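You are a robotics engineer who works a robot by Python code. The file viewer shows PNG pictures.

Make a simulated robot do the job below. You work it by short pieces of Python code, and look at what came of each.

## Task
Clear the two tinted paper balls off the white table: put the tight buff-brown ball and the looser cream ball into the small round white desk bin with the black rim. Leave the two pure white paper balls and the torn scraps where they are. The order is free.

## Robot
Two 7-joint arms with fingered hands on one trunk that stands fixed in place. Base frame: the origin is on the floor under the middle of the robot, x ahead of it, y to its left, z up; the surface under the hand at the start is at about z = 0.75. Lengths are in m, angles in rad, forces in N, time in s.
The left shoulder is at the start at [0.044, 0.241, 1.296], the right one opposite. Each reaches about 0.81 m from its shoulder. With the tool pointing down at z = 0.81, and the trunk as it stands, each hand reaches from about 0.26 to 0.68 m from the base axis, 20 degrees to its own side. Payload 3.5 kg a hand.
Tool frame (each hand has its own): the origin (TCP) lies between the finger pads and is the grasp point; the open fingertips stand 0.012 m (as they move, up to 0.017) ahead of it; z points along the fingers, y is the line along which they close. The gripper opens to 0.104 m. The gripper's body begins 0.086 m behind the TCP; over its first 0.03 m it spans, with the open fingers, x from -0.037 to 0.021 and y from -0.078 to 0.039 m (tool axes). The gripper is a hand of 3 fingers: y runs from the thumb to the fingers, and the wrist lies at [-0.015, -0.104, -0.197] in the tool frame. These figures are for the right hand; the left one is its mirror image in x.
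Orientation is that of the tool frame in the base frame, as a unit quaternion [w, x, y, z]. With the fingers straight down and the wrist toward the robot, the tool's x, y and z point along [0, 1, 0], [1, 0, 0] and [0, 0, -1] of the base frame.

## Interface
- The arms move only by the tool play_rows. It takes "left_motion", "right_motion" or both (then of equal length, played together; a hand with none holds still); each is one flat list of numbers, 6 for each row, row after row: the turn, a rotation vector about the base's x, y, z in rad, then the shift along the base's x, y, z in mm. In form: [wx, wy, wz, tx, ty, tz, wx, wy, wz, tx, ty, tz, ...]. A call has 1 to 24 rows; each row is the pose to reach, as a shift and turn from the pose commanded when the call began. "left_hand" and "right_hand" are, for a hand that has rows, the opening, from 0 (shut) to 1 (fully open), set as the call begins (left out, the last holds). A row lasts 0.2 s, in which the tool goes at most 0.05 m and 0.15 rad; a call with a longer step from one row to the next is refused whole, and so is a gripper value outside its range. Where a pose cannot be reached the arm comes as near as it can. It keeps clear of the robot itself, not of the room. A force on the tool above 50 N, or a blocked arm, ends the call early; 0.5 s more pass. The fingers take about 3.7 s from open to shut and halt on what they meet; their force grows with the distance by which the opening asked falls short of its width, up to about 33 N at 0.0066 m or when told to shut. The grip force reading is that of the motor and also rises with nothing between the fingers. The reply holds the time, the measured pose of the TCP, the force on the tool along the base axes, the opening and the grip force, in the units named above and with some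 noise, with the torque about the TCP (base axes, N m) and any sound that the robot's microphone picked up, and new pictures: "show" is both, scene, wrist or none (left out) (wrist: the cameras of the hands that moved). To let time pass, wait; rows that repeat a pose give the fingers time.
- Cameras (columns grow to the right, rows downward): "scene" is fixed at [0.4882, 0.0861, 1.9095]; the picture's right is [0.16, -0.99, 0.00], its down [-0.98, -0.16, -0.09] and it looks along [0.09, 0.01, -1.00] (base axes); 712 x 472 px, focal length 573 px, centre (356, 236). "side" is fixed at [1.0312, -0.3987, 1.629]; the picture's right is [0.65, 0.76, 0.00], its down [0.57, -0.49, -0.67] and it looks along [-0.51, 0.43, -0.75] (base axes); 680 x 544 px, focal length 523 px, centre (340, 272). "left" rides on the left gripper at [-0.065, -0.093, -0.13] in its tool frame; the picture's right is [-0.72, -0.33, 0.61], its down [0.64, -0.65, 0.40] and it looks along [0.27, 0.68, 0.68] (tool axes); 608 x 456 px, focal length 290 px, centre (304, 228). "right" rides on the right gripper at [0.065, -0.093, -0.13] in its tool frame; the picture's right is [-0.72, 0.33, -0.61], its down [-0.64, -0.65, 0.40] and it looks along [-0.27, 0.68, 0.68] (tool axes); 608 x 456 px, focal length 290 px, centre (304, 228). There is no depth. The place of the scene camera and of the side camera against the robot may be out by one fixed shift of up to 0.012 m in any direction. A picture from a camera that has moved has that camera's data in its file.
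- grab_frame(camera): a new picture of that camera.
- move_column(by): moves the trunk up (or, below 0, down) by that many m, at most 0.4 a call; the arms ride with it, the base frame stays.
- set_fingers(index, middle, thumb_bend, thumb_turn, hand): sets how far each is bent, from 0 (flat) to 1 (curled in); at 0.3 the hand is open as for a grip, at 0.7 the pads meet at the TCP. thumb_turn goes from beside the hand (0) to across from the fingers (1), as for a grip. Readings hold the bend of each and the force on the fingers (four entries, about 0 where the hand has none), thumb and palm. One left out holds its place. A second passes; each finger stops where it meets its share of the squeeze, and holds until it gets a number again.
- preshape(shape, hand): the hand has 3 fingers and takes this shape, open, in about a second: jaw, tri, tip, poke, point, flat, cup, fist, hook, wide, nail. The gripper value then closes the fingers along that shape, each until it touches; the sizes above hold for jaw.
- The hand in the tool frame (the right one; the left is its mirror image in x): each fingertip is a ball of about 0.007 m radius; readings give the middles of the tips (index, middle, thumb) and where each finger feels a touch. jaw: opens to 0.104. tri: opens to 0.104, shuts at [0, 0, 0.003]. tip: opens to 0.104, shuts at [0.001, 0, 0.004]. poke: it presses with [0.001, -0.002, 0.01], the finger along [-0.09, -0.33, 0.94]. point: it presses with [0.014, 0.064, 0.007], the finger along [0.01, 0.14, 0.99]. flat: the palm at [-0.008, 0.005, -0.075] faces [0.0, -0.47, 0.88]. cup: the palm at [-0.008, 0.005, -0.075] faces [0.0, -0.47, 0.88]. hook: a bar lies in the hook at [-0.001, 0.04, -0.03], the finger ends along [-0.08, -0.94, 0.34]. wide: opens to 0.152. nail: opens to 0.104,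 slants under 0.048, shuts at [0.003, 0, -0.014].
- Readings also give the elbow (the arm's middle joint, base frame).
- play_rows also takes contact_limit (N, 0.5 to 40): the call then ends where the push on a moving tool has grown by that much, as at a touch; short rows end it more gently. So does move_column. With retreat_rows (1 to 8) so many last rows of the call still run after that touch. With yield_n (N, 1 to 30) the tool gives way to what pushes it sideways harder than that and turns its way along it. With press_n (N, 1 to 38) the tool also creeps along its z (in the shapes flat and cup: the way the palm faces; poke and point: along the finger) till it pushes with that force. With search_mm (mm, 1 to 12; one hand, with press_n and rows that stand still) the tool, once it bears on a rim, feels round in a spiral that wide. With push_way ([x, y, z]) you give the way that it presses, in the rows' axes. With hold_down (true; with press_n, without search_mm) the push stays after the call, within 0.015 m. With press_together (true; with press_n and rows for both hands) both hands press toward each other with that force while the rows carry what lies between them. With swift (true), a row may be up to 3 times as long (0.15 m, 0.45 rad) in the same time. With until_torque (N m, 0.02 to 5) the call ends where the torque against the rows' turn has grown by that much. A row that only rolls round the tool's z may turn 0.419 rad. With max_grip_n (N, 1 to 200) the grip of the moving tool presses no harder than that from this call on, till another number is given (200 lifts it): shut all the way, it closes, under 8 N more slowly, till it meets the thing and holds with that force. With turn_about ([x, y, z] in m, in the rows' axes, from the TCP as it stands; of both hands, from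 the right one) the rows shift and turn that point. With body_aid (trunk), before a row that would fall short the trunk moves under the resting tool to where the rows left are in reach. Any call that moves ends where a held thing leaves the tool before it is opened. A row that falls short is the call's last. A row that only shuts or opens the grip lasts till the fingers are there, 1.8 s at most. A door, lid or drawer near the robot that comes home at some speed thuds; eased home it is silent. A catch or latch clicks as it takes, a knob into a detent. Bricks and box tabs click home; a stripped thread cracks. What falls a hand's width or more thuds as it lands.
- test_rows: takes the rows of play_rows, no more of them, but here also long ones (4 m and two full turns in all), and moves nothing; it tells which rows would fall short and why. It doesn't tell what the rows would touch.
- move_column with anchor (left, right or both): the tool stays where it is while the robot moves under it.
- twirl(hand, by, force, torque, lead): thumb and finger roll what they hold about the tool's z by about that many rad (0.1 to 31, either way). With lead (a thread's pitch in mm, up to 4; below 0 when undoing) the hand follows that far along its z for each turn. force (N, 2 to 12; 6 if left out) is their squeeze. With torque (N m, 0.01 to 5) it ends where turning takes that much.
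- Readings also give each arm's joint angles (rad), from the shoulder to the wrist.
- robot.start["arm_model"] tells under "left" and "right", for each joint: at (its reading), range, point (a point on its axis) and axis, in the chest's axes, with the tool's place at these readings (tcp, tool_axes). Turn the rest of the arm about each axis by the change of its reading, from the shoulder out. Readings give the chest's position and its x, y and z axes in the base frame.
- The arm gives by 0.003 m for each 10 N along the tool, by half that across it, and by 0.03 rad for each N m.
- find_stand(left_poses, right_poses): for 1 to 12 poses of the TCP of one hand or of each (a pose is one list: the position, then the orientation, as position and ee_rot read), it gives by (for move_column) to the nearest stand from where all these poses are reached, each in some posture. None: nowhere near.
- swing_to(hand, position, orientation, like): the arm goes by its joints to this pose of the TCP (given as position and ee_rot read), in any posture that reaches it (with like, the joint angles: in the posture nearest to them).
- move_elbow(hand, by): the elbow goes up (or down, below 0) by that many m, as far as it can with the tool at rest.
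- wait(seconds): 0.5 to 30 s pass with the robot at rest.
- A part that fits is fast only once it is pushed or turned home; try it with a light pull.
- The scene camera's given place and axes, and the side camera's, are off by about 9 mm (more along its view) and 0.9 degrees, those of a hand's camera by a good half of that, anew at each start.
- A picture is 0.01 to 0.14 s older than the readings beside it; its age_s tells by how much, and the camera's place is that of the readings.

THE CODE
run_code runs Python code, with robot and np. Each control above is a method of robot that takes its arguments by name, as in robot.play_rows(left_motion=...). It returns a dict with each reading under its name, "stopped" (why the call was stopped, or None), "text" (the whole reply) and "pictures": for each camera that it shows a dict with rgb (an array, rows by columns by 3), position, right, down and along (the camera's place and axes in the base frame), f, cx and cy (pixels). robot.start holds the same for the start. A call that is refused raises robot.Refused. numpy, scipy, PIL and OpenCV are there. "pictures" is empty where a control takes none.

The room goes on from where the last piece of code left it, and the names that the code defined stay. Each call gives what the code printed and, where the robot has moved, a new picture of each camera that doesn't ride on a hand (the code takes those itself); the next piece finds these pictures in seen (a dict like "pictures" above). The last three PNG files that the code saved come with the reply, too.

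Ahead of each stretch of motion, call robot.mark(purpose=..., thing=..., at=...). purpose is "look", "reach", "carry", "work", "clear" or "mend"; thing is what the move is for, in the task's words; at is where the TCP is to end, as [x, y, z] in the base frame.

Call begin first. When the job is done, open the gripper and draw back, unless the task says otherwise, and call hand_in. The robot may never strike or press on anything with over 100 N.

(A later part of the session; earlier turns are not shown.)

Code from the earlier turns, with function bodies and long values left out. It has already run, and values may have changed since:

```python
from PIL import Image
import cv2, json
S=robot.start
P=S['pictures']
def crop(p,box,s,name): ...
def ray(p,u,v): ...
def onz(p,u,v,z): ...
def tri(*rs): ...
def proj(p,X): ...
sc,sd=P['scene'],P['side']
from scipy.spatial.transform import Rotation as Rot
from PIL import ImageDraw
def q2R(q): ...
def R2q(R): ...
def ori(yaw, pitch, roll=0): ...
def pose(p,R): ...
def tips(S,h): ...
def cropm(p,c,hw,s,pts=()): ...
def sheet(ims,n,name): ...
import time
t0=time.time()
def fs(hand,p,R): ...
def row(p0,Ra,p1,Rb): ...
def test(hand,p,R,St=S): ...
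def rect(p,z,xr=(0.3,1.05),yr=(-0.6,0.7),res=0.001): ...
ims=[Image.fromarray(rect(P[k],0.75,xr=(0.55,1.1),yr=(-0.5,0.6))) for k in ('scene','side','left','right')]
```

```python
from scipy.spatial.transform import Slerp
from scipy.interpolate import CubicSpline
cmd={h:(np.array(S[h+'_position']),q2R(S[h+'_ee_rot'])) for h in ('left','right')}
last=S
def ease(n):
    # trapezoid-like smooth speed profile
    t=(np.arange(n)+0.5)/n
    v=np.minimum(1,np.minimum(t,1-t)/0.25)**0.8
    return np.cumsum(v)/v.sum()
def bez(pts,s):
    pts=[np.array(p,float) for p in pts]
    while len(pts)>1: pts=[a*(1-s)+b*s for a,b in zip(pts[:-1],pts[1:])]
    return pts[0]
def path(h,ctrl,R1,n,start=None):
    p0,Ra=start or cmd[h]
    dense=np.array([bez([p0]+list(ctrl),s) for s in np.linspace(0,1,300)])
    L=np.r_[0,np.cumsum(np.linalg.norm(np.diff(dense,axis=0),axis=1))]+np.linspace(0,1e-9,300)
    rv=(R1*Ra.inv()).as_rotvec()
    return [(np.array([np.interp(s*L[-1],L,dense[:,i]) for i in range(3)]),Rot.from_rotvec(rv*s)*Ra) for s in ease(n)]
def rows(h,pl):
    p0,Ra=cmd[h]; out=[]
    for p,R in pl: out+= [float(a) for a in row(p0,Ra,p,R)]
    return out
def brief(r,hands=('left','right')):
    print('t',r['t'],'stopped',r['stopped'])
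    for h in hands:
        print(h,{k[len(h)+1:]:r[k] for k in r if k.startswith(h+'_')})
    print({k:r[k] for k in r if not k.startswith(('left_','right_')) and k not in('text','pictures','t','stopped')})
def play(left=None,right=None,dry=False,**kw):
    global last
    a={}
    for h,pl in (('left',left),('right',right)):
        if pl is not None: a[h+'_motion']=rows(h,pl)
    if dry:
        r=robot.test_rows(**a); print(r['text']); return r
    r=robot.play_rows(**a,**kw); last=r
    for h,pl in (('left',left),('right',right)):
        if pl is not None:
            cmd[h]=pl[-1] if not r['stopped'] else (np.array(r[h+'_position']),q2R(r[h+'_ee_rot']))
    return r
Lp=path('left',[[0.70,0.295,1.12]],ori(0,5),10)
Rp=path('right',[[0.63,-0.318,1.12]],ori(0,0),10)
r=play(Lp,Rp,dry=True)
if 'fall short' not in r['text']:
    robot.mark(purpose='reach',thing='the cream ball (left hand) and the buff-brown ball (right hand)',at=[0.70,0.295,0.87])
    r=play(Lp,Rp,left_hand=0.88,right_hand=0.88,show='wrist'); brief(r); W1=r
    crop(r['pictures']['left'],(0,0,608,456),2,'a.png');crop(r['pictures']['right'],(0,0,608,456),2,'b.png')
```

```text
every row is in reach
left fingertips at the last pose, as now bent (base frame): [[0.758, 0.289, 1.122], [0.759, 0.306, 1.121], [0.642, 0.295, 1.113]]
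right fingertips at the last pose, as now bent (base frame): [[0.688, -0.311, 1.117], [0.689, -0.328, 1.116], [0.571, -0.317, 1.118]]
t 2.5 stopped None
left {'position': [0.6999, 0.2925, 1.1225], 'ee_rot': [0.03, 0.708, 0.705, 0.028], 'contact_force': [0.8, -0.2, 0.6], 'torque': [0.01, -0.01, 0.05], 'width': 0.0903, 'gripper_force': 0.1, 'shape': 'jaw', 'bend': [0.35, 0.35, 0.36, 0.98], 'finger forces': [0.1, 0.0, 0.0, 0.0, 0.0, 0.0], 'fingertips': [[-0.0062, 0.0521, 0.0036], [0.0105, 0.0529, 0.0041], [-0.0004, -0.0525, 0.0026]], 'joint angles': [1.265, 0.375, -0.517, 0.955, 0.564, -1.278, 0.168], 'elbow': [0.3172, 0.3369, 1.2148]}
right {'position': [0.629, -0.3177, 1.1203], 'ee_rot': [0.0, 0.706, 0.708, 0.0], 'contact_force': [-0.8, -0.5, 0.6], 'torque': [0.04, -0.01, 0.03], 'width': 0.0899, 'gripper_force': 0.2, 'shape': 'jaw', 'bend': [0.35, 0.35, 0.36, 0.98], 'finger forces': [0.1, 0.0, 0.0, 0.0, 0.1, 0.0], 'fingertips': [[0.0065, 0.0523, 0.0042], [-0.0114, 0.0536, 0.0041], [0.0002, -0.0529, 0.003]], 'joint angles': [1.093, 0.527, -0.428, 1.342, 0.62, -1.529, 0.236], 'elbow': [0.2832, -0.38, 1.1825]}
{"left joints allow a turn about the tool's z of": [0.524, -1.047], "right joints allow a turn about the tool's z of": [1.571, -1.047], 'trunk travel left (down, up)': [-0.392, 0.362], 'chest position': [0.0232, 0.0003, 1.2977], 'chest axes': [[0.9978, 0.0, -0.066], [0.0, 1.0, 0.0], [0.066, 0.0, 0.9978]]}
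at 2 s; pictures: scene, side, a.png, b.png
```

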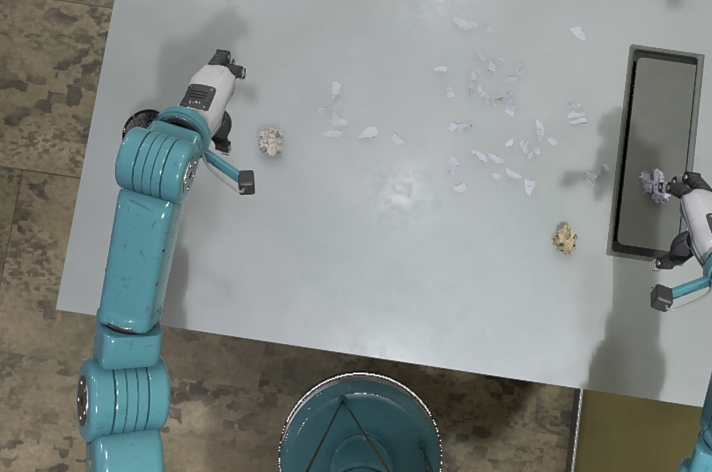

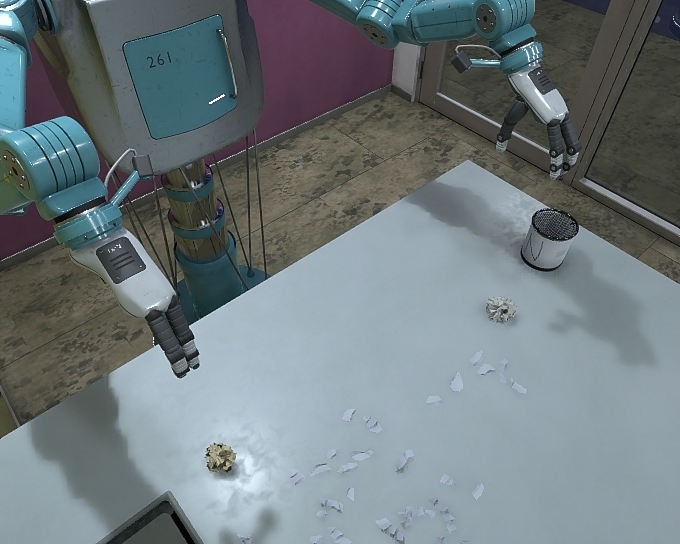

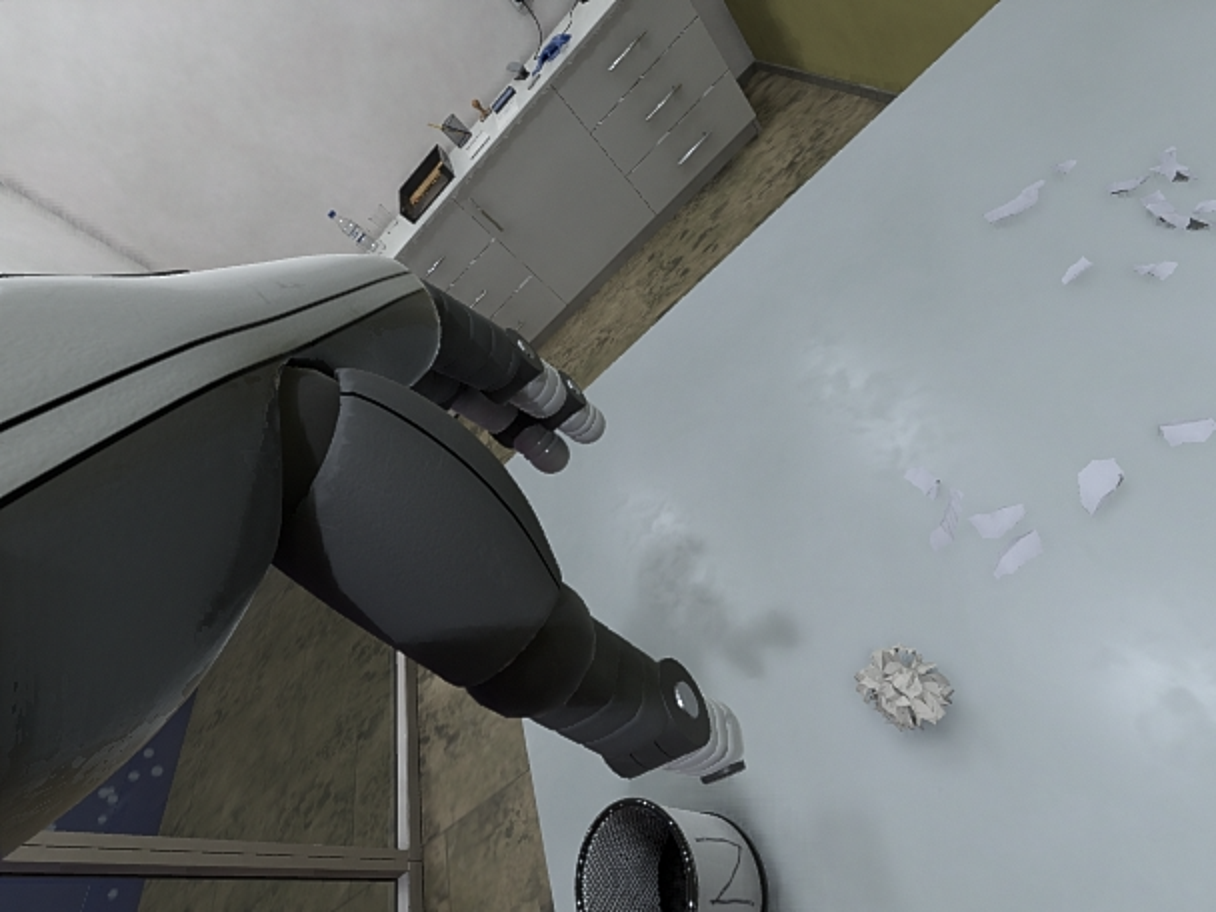

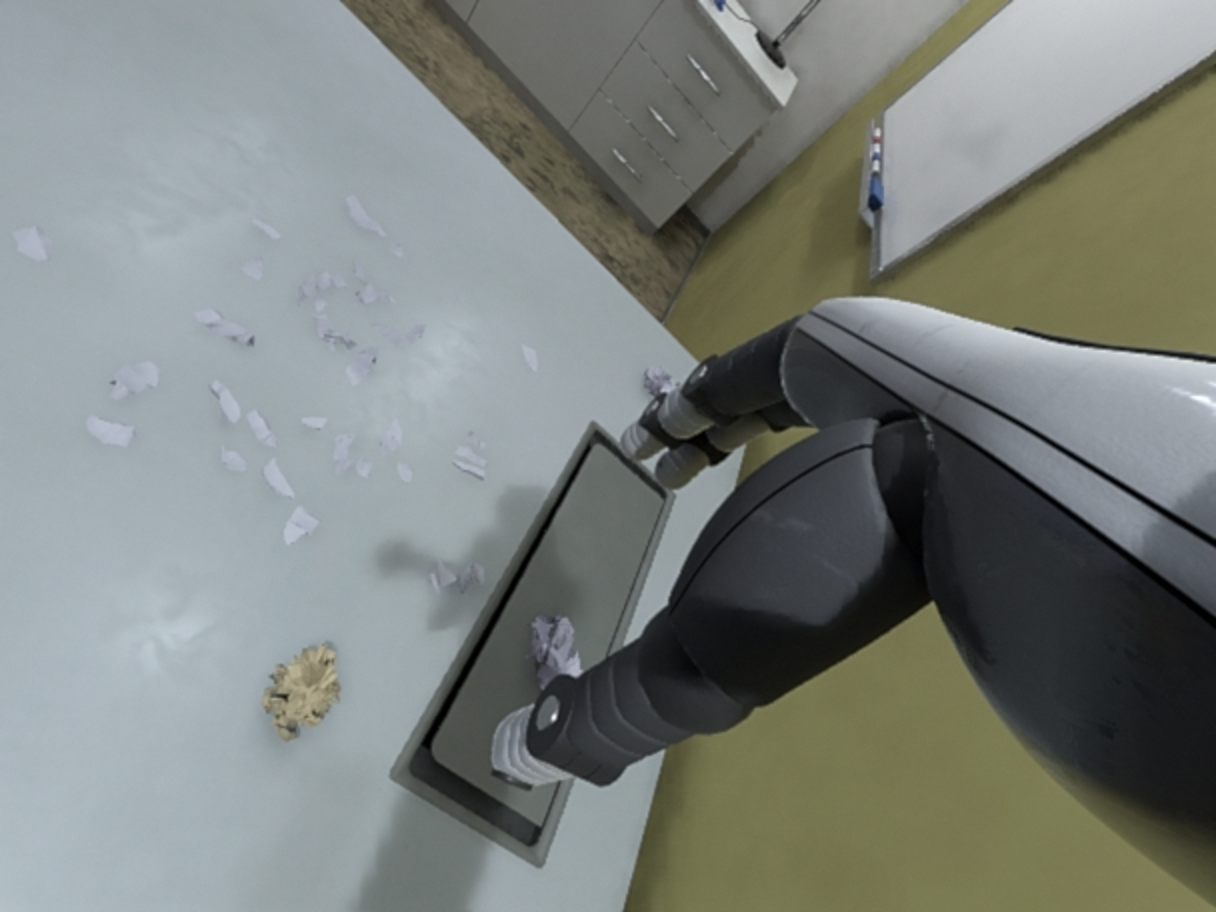

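```python
seen1=seen
r=robot.move_column(by=-0.25); brief(r); last=r; C1=r
for h in cmd: cmd[h]=(np.array(r[h+'_position']),q2R(r[h+'_ee_rot']))
W2={h:robot.grab_frame(camera=h)['pictures'][h] for h in ('left','right')}
crop(W2['left'],(0,0,608,456),2,'a.png');crop(W2['right'],(0,0,608,456),2,'b.png')
```

```text
t 6.2 stopped None
left {'position': [0.6999, 0.2951, 0.8711], 'ee_rot': [0.032, 0.707, 0.705, 0.031], 'contact_force': [0.8, 0.1, -0.5], 'torque': [-0.02, -0.03, 0.04], 'width': 0.0903, 'gripper_force': 0.0, 'shape': 'jaw', 'bend': [0.35, 0.35, 0.36, 0.98], 'finger forces': [0.0, 0.1, 0.0, 0.0, 0.0, 0.0], 'fingertips': [[-0.0062, 0.0521, 0.0036], [0.0105, 0.0529, 0.0041], [-0.0004, -0.0525, 0.0026]], 'joint angles': [1.201, 0.442, -0.286, 1.511, 0.471, -1.564, 0.23], 'elbow': [0.3567, 0.362, 0.8972]}
right {'position': [0.6289, -0.3183, 0.8699], 'ee_rot': [0.0, 0.706, 0.708, 0.001], 'contact_force': [-0.9, 0.1, -0.2], 'torque': [0.0, -0.03, 0.03], 'width': 0.0899, 'gripper_force': 0.1, 'shape': 'jaw', 'bend': [0.35, 0.35, 0.36, 0.98], 'finger forces': [0.0, 0.0, 0.0, 0.0, 0.0, 0.0], 'fingertips': [[0.0065, 0.0523, 0.0042], [-0.0114, 0.0536, 0.0041], [0.0002, -0.0529, 0.003]], 'joint angles': [1.091, 0.595, -0.246, 1.765, 0.621, -1.74, 0.314], 'elbow': [0.3239, -0.402, 0.8855]}
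{'trunk travel left (down, up)': [-0.142, 0.612], 'chest position': [0.1038, -0.0003, 1.0469], 'chest axes': [[0.9576, 0.0, -0.288], [0.0, 1.0, 0.0], [0.288, 0.0, 0.9576]]}
at 6 s; pictures: scene, side, a.png, b.png
```

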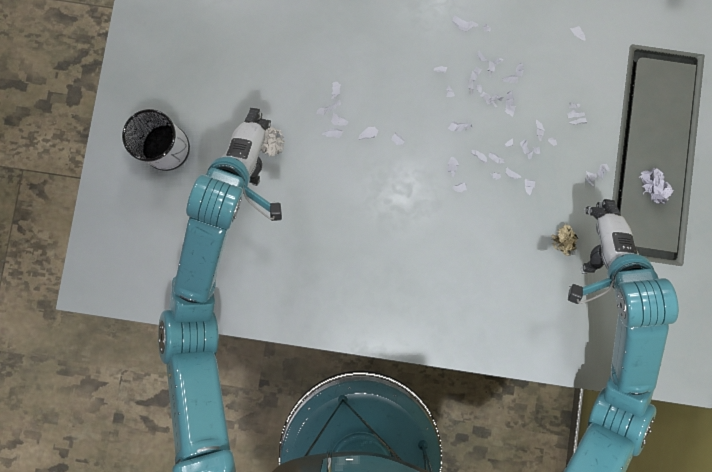

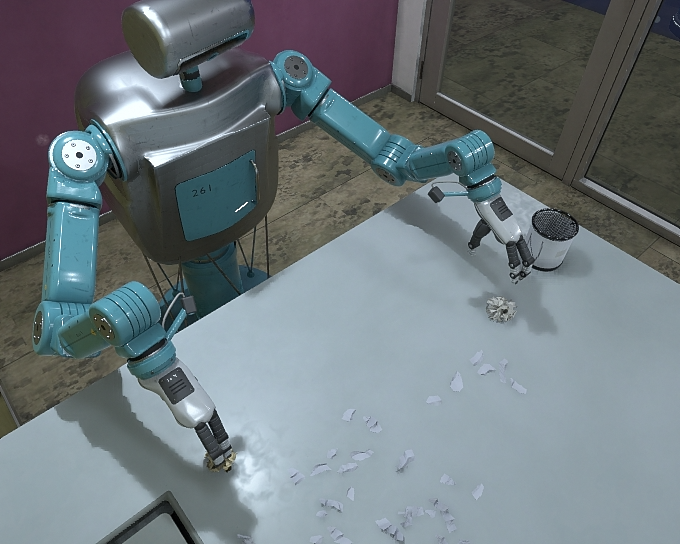

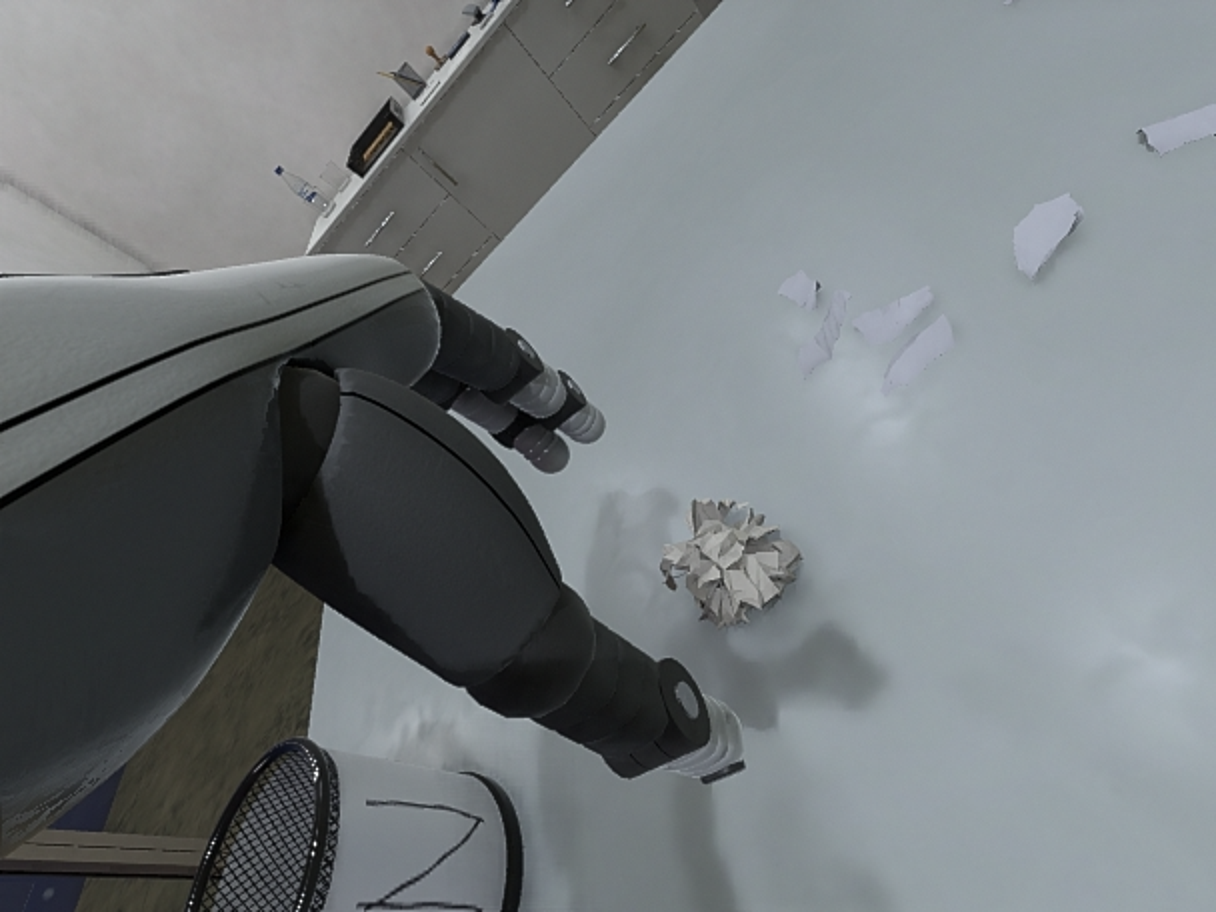

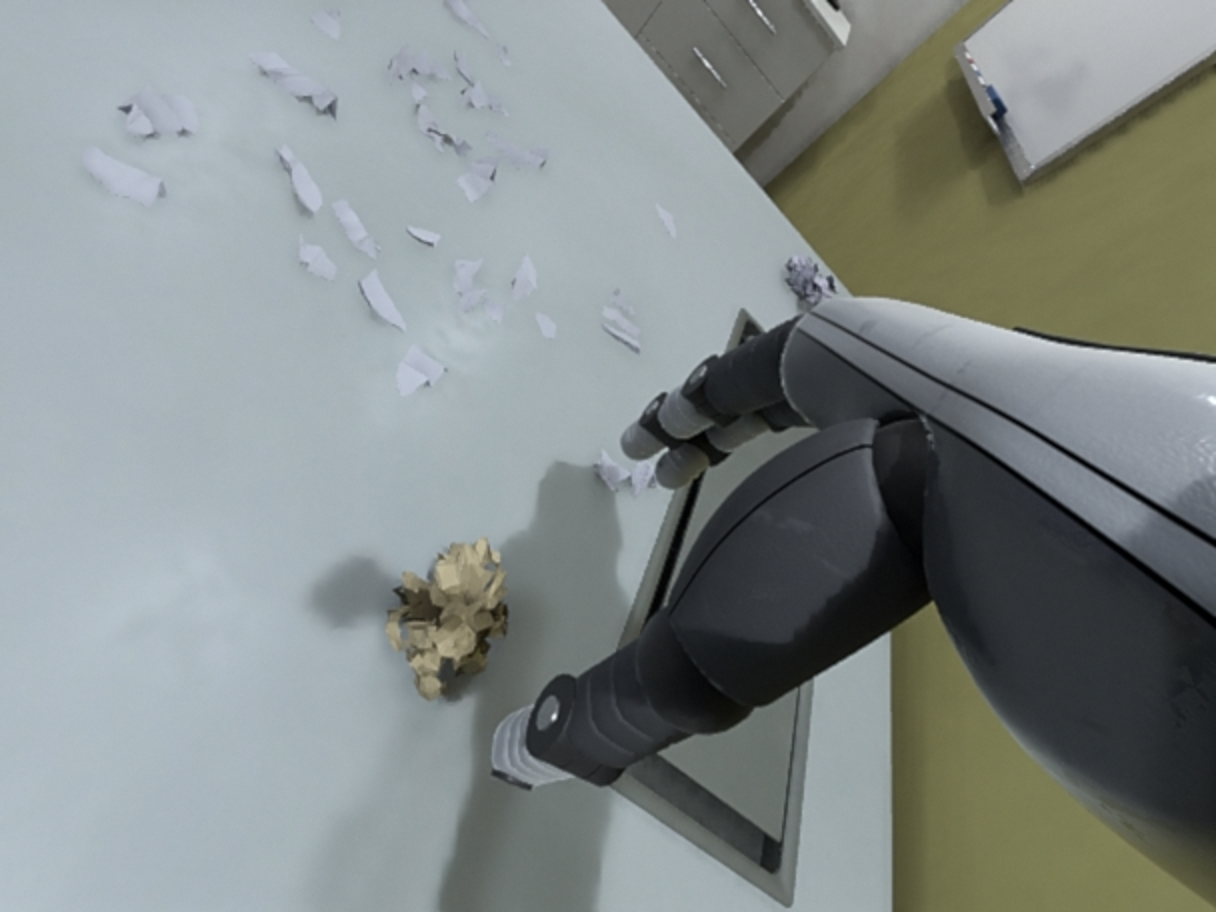

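```python
from scipy.optimize import least_squares
V={'sc':(sc,'scene',None),'sd':(sd,'side',None),'L0':(P['left'],'left',0),'R0':(P['right'],'right',0),
   'L1':(W1['pictures']['left'],'left',0),'R1':(W1['pictures']['right'],'right',0),'L2':(W2['left'],'left',0),'R2':(W2['right'],'right',0)}
def rr(v,c,r_): return tuple(proj(V[v][0],[1.1-r_*0.001,0.6-c*0.001,0.75]))
def mk(rectd,two={},raw={}):
    o={k:rr(k,*v) for k,v in rectd.items()}; o.update({k:(v[0]/2,v[1]/2) for k,v in two.items()}); o.update(raw); return o
OBS={
'A':mk(dict(sc=(551,297),sd=(562,310),L0=(563,299),R0=(556,300)),dict(L1=(1189,432),R1=(31,244))),
'B':mk(dict(sc=(490,294),sd=(502,307),L0=(503,296),R0=(497,296)),dict(L1=(1100,484),L2=(1044,233))),
'C':mk(dict(sc=(616,136),sd=(629,151),L0=(630,141),R0=(624,141)),dict(L1=(1076,270),R1=(266,229))),
'D':mk(dict(sc=(779,268),sd=(790,283),L0=(793,276),R0=(785,274)),dict(R1=(314,423),R2=(424,236))),
'E':mk(dict(sc=(831,352),sd=(841,364),L0=(845,359),R0=(837,359)),dict(R1=(299,525),R2=(419,370))),
'F':mk(dict(sc=(795,331),sd=(804,347),L0=(808,336),R0=(800,336)),dict(R1=(277,477),R2=(381,301))),
'G':mk(dict(sc=(1004,464),sd=(1012,483),R0=(1009,474)),dict(R1=(390,774))),
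'H':mk(dict(sc=(866,251),R0=(873,258)),dict(R1=(404,471),R2=(545,325))),
'I':mk(dict(sc=(418,306),sd=(430,317),L0=(428,305)),dict(L1=(1019,553),L2=(920,352))),
'J':mk(dict(sc=(889,12)),dict(R1=(530,358),R2=(666,220))),
'K':mk({},raw=dict(sc=(57,308.5),sd=(468,160))),
'cream':mk({},dict(L0=(629,417),L1=(905,687),L2=(732,562)),dict(sc=(270.8,141.3),sd=(501,309.5))),
'buff':mk({},dict(R1=(302,691),R2=(449,616)),dict(sc=(565,239),sd=(220.5,457.5))),
}
tl,tr=tips(S,'left'),tips(S,'right'); tl2,tr2=tips(C1,'left'),tips(C1,'right')
KNOWN=[('sd',tl[0],(330+374/7,77+390/7)),('sd',tl[1],(330+424/7,77+375/7)),('sd',tl[2],(330+102/7,77+207/7)),('sd',tr[2],(234+82/7,205+115/7)),
('L2',tl2[0],(587/2,424/2)),('L2',tl2[1],(549/2,453/2)),('R2',tr2[0],(639/2,442/2)),('R2',tr2[1],(674/2,470/2))]
cams=['scene','side','left','right']
def corr(p,c):
    M=np.array([p['right'],p['down'],p['along']]).T
    M2=M@Rot.from_rotvec(c[3:6]).as_matrix()
    q=dict(p); q['position']=np.array(p['position'])+M@c[:3]; q['right'],q['down'],q['along']=M2.T
    return q
def solve():
    names=list(OBS)
    x0=np.r_[np.zeros(24),0.75,np.concatenate([tri(*[ray(V[v][0],*uv) for v,uv in OBS[n].items()])[0] for n in names])]
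    def res(x,show=False):
        C={c:x[6*i:6*i+6] for i,c in enumerate(cams)}; zt=x[24]
        VV={v:corr(V[v][0],C[V[v][1]]) for v in V}
        o=[]
        for i,n in enumerate(names):
            X=x[25+3*i:28+3*i]
            e={v:proj(VV[v],X)-uv for v,uv in OBS[n].items()}
            for v in e: o+=list(e[v]/((0.7 if len(n)==1 else 1.5)*(2 if v=='L1' else 1)))
            if len(n)==1: o.append((X[2]-zt-(0 if n in'GK' else 0.003))/0.002)
            if show: print(n,X,{v:np.round(a,1).tolist() for v,a in e.items()})
        for v,X,uv in KNOWN:
            e=proj(VV[v],X)-uv; o+=list(e/1.2)
            if show: print(v,e)
        for c in cams:
            k=1 if c in('scene','side') else 0.55
            o+=list(C[c][:3]/(0.007*k))+list(C[c][3:]/(0.01*k))
        o.append((zt-0.75)/0.01)
        return np.array(o)
    s=least_squares(res,x0,loss='soft_l1'); res(s.x,True)
    C={c:s.x[6*i:6*i+6] for i,c in enumerate(cams)}
    sdv=np.sqrt(np.diag(np.linalg.inv(s.jac.T@s.jac)))
    print(C,'table',s.x[24],sdv[24],sdv[-6:])
    return C,s.x[24],{n:s.x[25+3*i:28+3*i] for i,n in enumerate(names)}
CAL,ZT,PT=solve()
VV={v:corr(V[v][0],CAL[V[v][1]]) for v in V}
print('rim',tri(ray(VV['sc'],149,135.2),ray(VV['sd'],555.4,224.7)))
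ims=[]
for n,vs in (('cream',('sc','sd','L1','L2')),('buff',('sc','sd','R1','R2'))):
    X=PT[n]
    for v in vs:
        im=Image.fromarray(rect(VV[v],X[2],(X[0]-0.05,X[0]+0.05),(X[1]-0.05,X[1]+0.05),0.1/300)[:300,:300]); d=ImageDraw.Draw(im)
        d.ellipse([75,75,225,225],outline='red'); ims.append(im)
sheet(ims,4,'a.png')
```

```text
A [0.7898 0.0442 0.7525] {'sc': [-0.3, 0.0], 'sd': [-0.0, -0.2], 'L0': [0.2, -0.1], 'R0': [-0.8, 0.7], 'L1': [-0.1, -0.4], 'R1': [0.6, -0.4]}
B [0.7937 0.104  0.7517] {'sc': [-0.0, 0.1], 'sd': [0.2, 0.4], 'L0': [-0.3, 0.2], 'R0': [-1.8, 0.4], 'L1': [0.1, -0.3], 'L2': [-0.0, -0.4]}
C [ 0.9483 -0.0229  0.7517] {'sc': [0.1, 0.0], 'sd': [0.1, 0.2], 'L0': [0.1, -0.6], 'R0': [-0.3, 0.0], 'L1': [0.6, 0.5], 'R1': [-0.1, -0.3]}
D [ 0.8158 -0.1829  0.7511] {'sc': [0.0, 0.1], 'sd': [-0.2, -0.3], 'L0': [-0.2, 0.1], 'R0': [-0.3, 0.7], 'R1': [0.4, -0.6], 'R2': [0.2, -0.1]}
E [ 0.7338 -0.2337  0.752 ] {'sc': [0.3, -0.8], 'sd': [-0.8, -1.0], 'L0': [-0.5, 0.1], 'R0': [0.2, -0.4], 'R1': [0.8, -0.1], 'R2': [-0.6, 0.5]}
F [ 0.7536 -0.1964  0.7529] {'sc': [-0.5, -0.3], 'sd': [0.5, -0.1], 'L0': [0.4, 0.2], 'R0': [-0.5, 0.5], 'R1': [0.6, 0.9], 'R2': [0.2, -0.4]}
G [ 0.6188 -0.4036  0.7519] {'sc': [-0.0, 0.1], 'sd': [0.1, 0.6], 'R0': [-0.0, -0.0], 'R1': [-0.3, 0.2]}
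H [ 0.8315 -0.2689  0.7518] {'sc': [-0.1, 0.0], 'R0': [-0.3, 0.2], 'R1': [0.2, 0.2], 'R2': [0.1, -0.3]}
I [0.7831 0.175  0.7532] {'sc': [0.2, -0.2], 'sd': [-0.2, 0.0], 'L0': [0.6, -0.7], 'L1': [0.9, 0.2], 'L2': [-0.4, 0.4]}
J [ 1.0669 -0.2953  0.7502] {'sc': [0.2, 0.4], 'R1': [0.1, -0.6], 'R2': [0.2, -0.1]}
K [0.3499 0.6694 0.7493] {'sc': [0.0, 0.1], 'sd': [0.1, 0.1]}
cream [0.7443 0.2964 0.7683] {'L0': [0.4, 0.2], 'L1': [0.4, -0.0], 'L2': [-0.3, 0.0], 'sc': [0.4, 0.0], 'sd': [0.1, -0.1]}
buff [ 0.6329 -0.3118  0.7664] {'R1': [0.1, -0.7], 'R2': [0.3, 0.2], 'sc': [-0.4, 1.3], 'sd': [0.3, 0.1]}
sd [-0.0816  0.207 ]
sd [-0.2651 -0.1297]
sd [ 0.1807 -0.3851]
sd [-0.0879  0.7068]
L2 [-0.7788  0.0613]
L2 [1.3788 0.7014]
R2 [-0.2183 -0.498 ]
R2 [0.2249 0.1695]
{'scene': array([ 0.0012,  0.0011,  0.0064, -0.0079,  0.0003,  0.0131]), 'side': array([-0.0005,  0.0004,  0.0058,  0.0036,  0.0057, -0.0017]), 'left': array([-0.0007,  0.0082,  0.0056,  0.0014,  0.0034, -0.0037]), 'right': array([-0.0023,  0.0019, -0.0012, -0.0035, -0.0034,  0.0022])} table 0.7491605495710654 0.001562188612247853 [0.0023 0.0016 0.0032 0.0019 0.0014 0.0035]
rim (array([0.7037, 0.5091, 0.8501]), [0.00015765588208674326, 0.00015765588208669357])
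at 6 s; pictures: a.png
```

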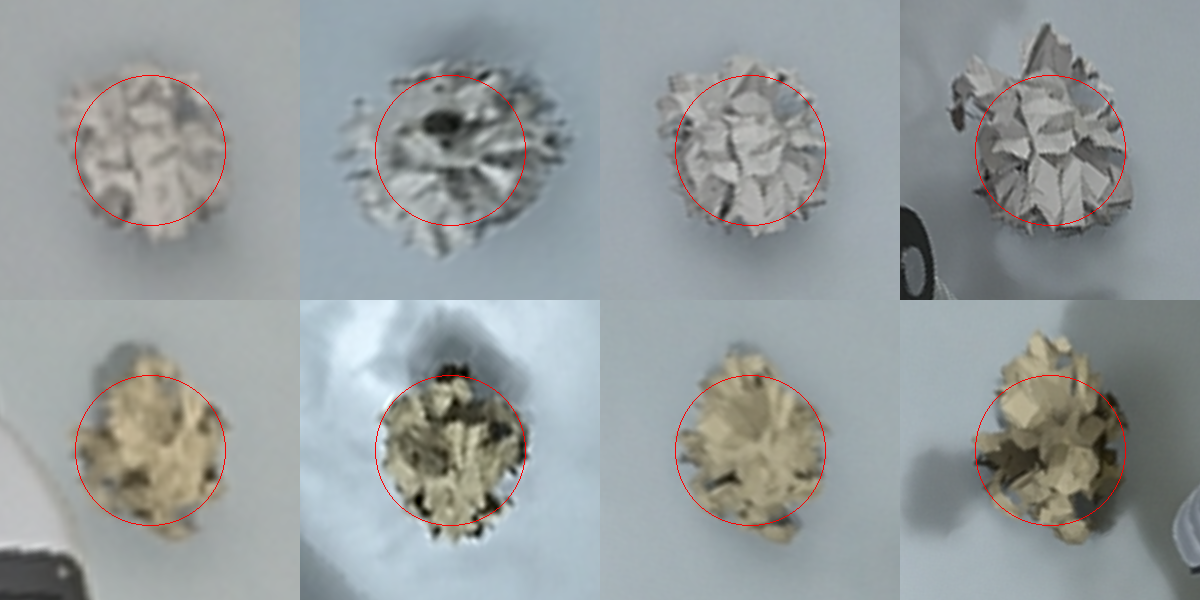

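```python
g=[0.633,-0.3115,0.7675]
Rp=path('right',[[0.633,-0.3115,0.83],g],ori(8,0),6)
r=play(right=Rp,dry=True)
if 'fall short' not in r['text']:
    robot.mark(purpose='reach',thing='the tight buff-brown ball',at=g)
    r=play(right=Rp,show='wrist'); brief(r,['right']); G1=r
    crop(r['pictures']['right'],(0,0,608,456),2,'a.png')
    if not r['stopped'] and np.linalg.norm(r['right_contact_force'])<4:
        r=play(right=[cmd['right']],right_hand=0,max_grip_n=8,show='wrist'); brief(r,['right'])
        crop(r['pictures']['right'],(0,0,608,456),2,'b.png')
```

```text
every row is in reach
right fingertips at the last pose, as now bent (base frame): [[0.684, -0.298, 0.763], [0.688, -0.314, 0.763], [0.581, -0.318, 0.764]]
t 7.7 stopped None
right {'position': [0.6331, -0.3112, 0.7665], 'ee_rot': [0.0, 0.657, 0.754, 0.0], 'contact_force': [-0.2, -0.4, -0.6], 'torque': [-0.03, 0.02, 0.02], 'width': 0.0899, 'gripper_force': 0.0, 'shape': 'jaw', 'bend': [0.35, 0.35, 0.36, 0.98], 'finger forces': [0.0, 0.0, 0.0, 0.1, 0.1, 0.0], 'fingertips': [[0.0065, 0.0523, 0.0042], [-0.0114, 0.0536, 0.0041], [0.0002, -0.0529, 0.003]], 'joint angles': [0.878, 0.592, -0.26, 1.691, 0.632, -1.454, 0.164], 'elbow': [0.2887, -0.4048, 0.8451]}
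{"right joints allow a turn about the tool's z of": [2.443, -1.571], 'trunk travel left (down, up)': [-0.142, 0.612], 'chest position': [0.1036, -0.0003, 1.0469], 'chest axes': [[0.9577, 0.0, -0.2879], [0.0, 1.0, 0.0], [0.2879, 0.0, 0.9577]]}
t 10.0 stopped None
right {'position': [0.6331, -0.3114, 0.7667], 'ee_rot': [0.001, 0.657, 0.754, -0.001], 'contact_force': [-0.2, 0.3, 0.6], 'mean force': [-0.19, -0.2, 0.08], 'torque': [0.02, -0.01, 0.01], 'width': 0.0473, 'gripper_force': 7.7, 'shape': 'jaw', 'bend': [0.53, 0.52, 0.52, 1.0], 'finger forces': [3.7, 1.9, 0.1, 0.1, 6.0, 0.0], 'fingertips': [[0.0064, 0.0299, 0.0042], [-0.0107, 0.031, 0.0048], [0.0002, -0.0313, 0.0025]], 'touch': [[0.0051, 0.0265, 0.0013], [-0.0073, 0.0277, 0.0041], [-0.0011, -0.0253, 0.0024]], 'joint angles': [0.878, 0.592, -0.26, 1.691, 0.632, -1.454, 0.164], 'elbow': [0.2887, -0.4048, 0.8451]}
{"right joints allow a turn about the tool's z of": [2.443, -1.571], 'trunk travel left (down, up)': [-0.142, 0.612], 'chest position': [0.1036, -0.0003, 1.0468], 'chest axes': [[0.9577, 0.0, -0.2879], [0.0, 1.0, 0.0], [0.2879, 0.0, 0.9577]]}
at 10 s; pictures: scene, side, a.png, b.png
```

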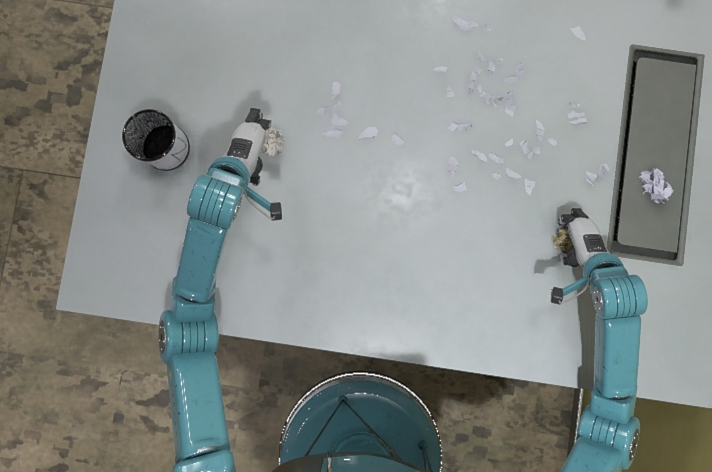

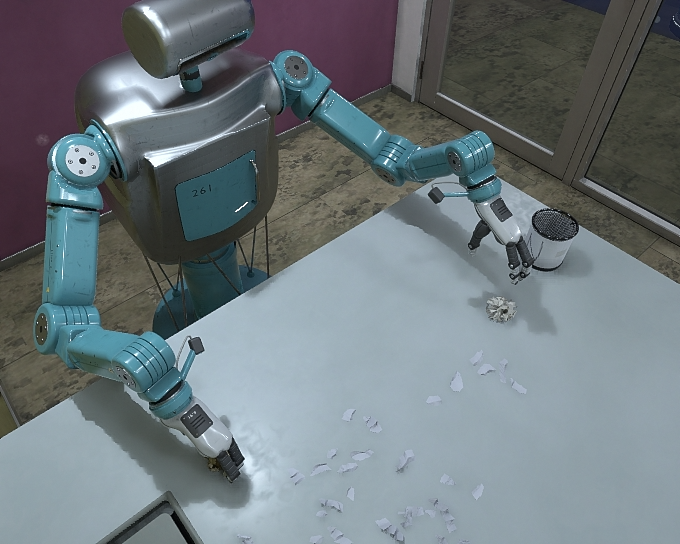

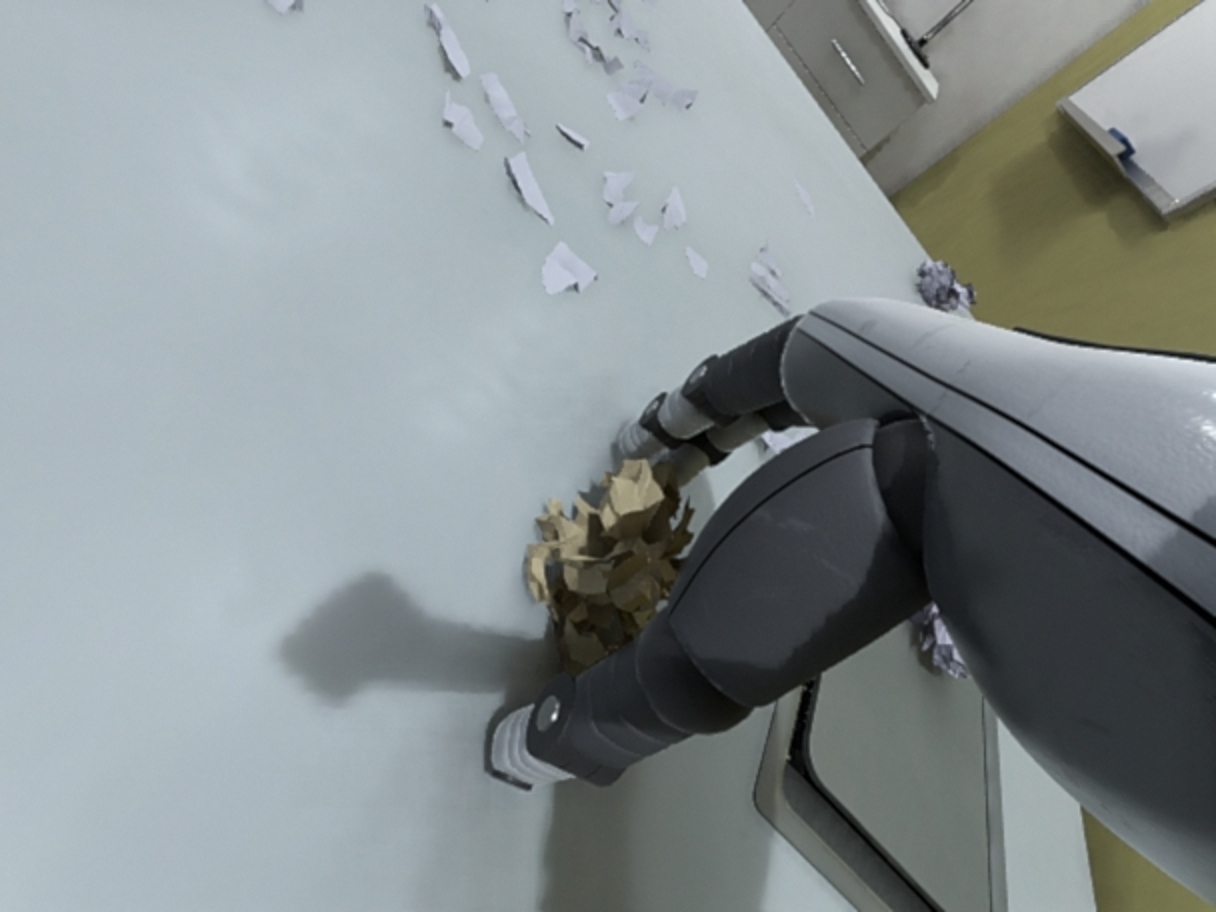

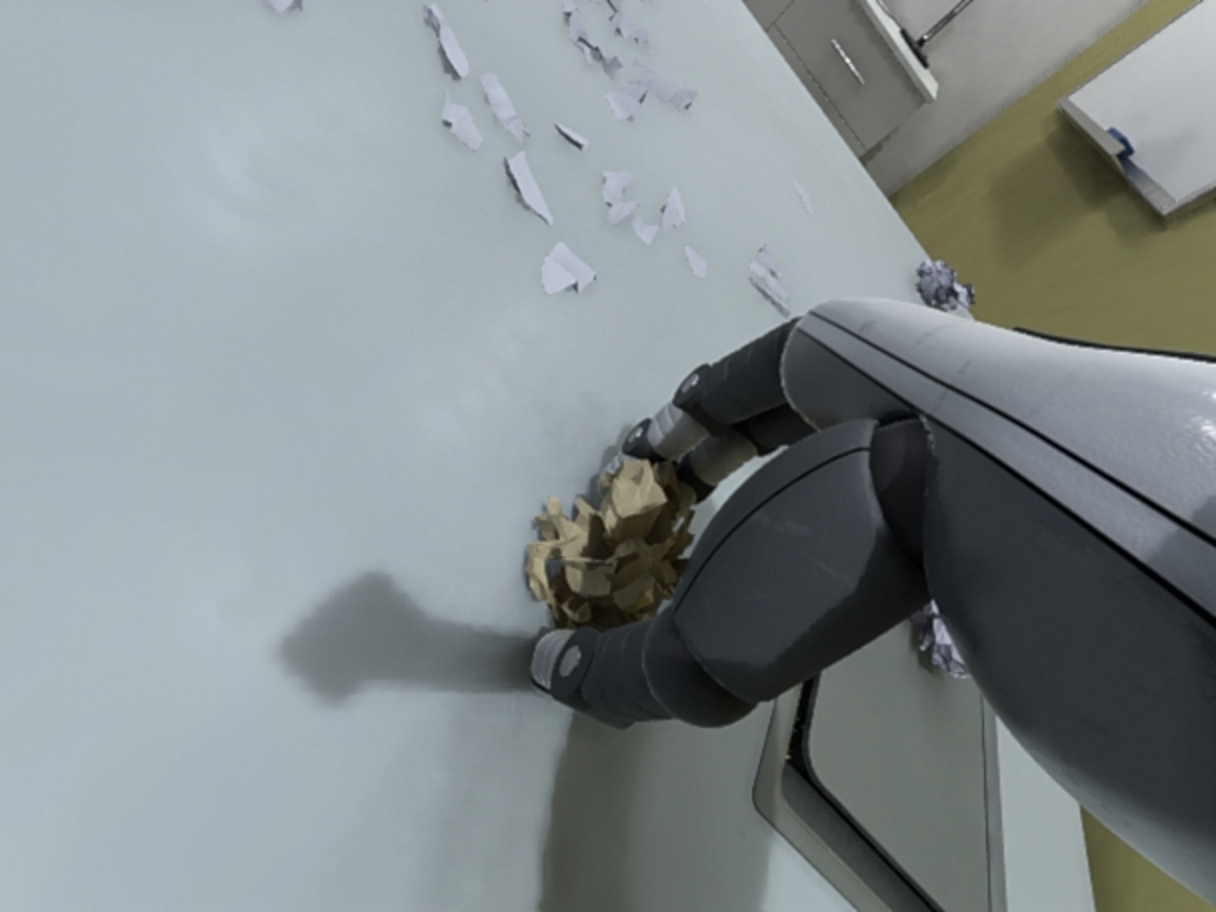

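```python
M=[0.62,0.01,0.7675]
t1=test('left',M,ori(-35,0),last); print(t1)
print(test('left',[0.7445,0.2955,0.768],ori(0,0),last))
print(test('left',[0.704,0.509,0.865],ori(20,0),last))
Rp=path('right',[[0.633,-0.3115,0.87],[M[0],M[1],0.87],M],ori(42,0),14)
r=play(right=Rp,dry=True)
if 'fall short' not in r['text'] and 'fall short' not in t1:
    robot.mark(purpose='carry',thing='the tight buff-brown ball',at=M)
    r=play(right=Rp,show='wrist'); brief(r,['right']); G2=r
    crop(r['pictures']['right'],(0,0,608,456),2,'a.png')
```

```text
every row is in reach
left fingertips at the last pose, as now bent (base frame): [[0.659, -0.025, 0.764], [0.67, -0.012, 0.764], [0.577, 0.04, 0.765]]
every row is in reach
left fingertips at the last pose, as now bent (base frame): [[0.797, 0.289, 0.764], [0.798, 0.306, 0.764], [0.692, 0.295, 0.766]]
every row is in reach
left fingertips at the last pose, as now bent (base frame): [[0.755, 0.521, 0.861], [0.75, 0.537, 0.861], [0.654, 0.49, 0.863]]
every row is in reach
right fingertips at the last pose, as now bent (base frame): [[0.638, 0.035, 0.763], [0.651, 0.023, 0.763], [0.598, -0.01, 0.764]]
t 11.8 stopped stopped in row 7 (right hand): the held thing left the tool; the commanded pose is now the measured one
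right {'position': [0.6282, -0.1832, 0.8443], 'ee_rot': [0.001, 0.562, 0.827, -0.001], 'contact_force': [0.1, 1.0, 0.6], 'torque': [-0.02, 0.01, -0.02], 'width': 0.0186, 'gripper_force': 0.0, 'shape': 'jaw', 'bend': [0.64, 0.61, 0.63, 1.0], 'finger forces': [0.0, 0.0, 0.0, 0.0, 0.0, 0.0], 'fingertips': [[0.0056, 0.0145, 0.0042], [-0.0111, 0.0196, 0.0045], [0.0006, -0.018, 0.0033]], 'joint angles': [1.117, 0.414, -0.422, 1.761, 0.668, -1.67, 0.194], 'elbow': [0.346, -0.3513, 0.8673]}
{"right joints allow a turn about the tool's z of": [0.873, -1.745], 'trunk travel left (down, up)': [-0.142, 0.612], 'chest position': [0.1036, -0.0002, 1.0468], 'chest axes': [[0.9577, 0.0, -0.2879], [-0.0001, 1.0, 0.0], [0.2879, 0.0001, 0.9577]], 'heard': 'thud', 'stopped in row 7 (right hand)': 'the held thing left the tool; the commanded pose is now the measured one'}
at 12 s; pictures: scene, side, a.png
```

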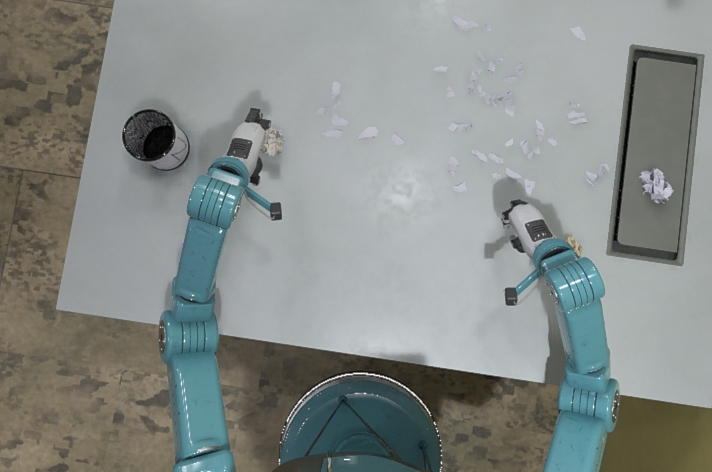

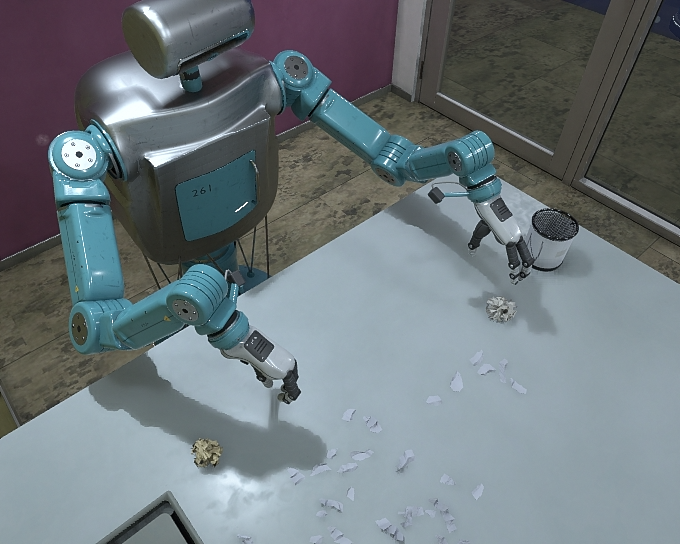

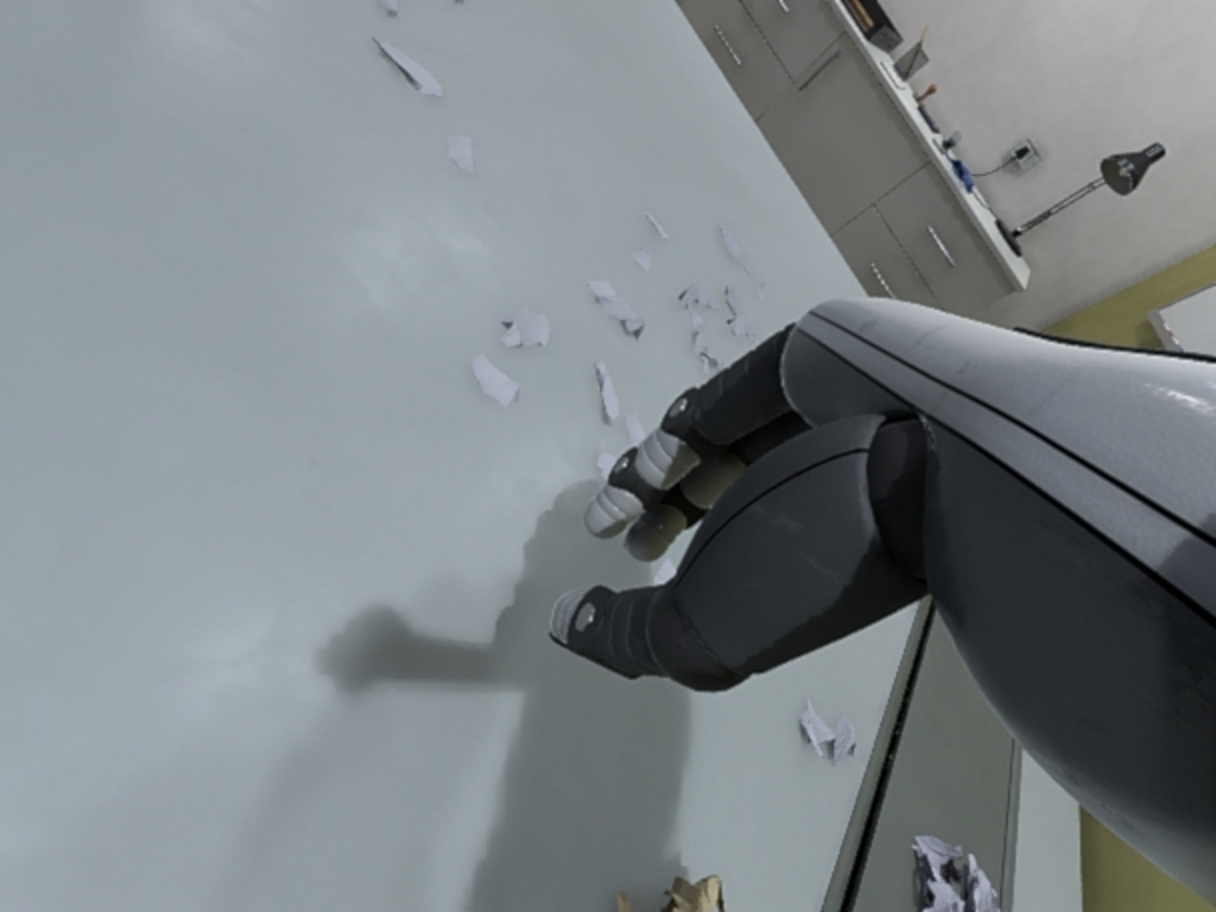

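```python
def cp(p,name): return corr(p,CAL[name])
def avg(cam,n=4):
    fr=[robot.grab_frame(camera=cam)['pictures'][cam] for _ in range(n)]
    p=dict(fr[-1]); p['rgb']=np.mean([f['rgb'] for f in fr],0); return cp(p,cam)
s3,d3,r3=avg('scene'),avg('side'),avg('right',1)
X,e=tri(ray(s3,571,246),ray(d3,207,452.5)); print(X,e)
def rects(ps,X,name,n=None,hw=0.05,px=400):
    ims=[]
    for p in ps:
        im=Image.fromarray(rect(p,X[2],(X[0]-hw,X[0]+hw),(X[1]-hw,X[1]+hw),2*hw/px)[:px,:px]); d=ImageDraw.Draw(im)
        k=0.025/hw*px/2
        d.ellipse([px/2-k,px/2-k,px/2+k,px/2+k],outline='red'); ims.append(im)
    sheet(ims,n or len(ims),name)
X=onz(d3,207,452.5,0.768); print(X)
rects([s3,d3,r3],X,'a.png')
sheet([cropm(s3,(571,246),25,12),cropm(d3,(207,452),25,12),cropm(VV['sc'],(565,239),25,12),cropm(VV['sd'],(220,457),25,12)],2,'b.png')
```

```text
[ 0.6198 -0.3233  0.7812] [0.0034986958644645204, 0.003498695864464621]
[ 0.611  -0.3249  0.768 ]
at 12 s; pictures: a.png, b.png
```

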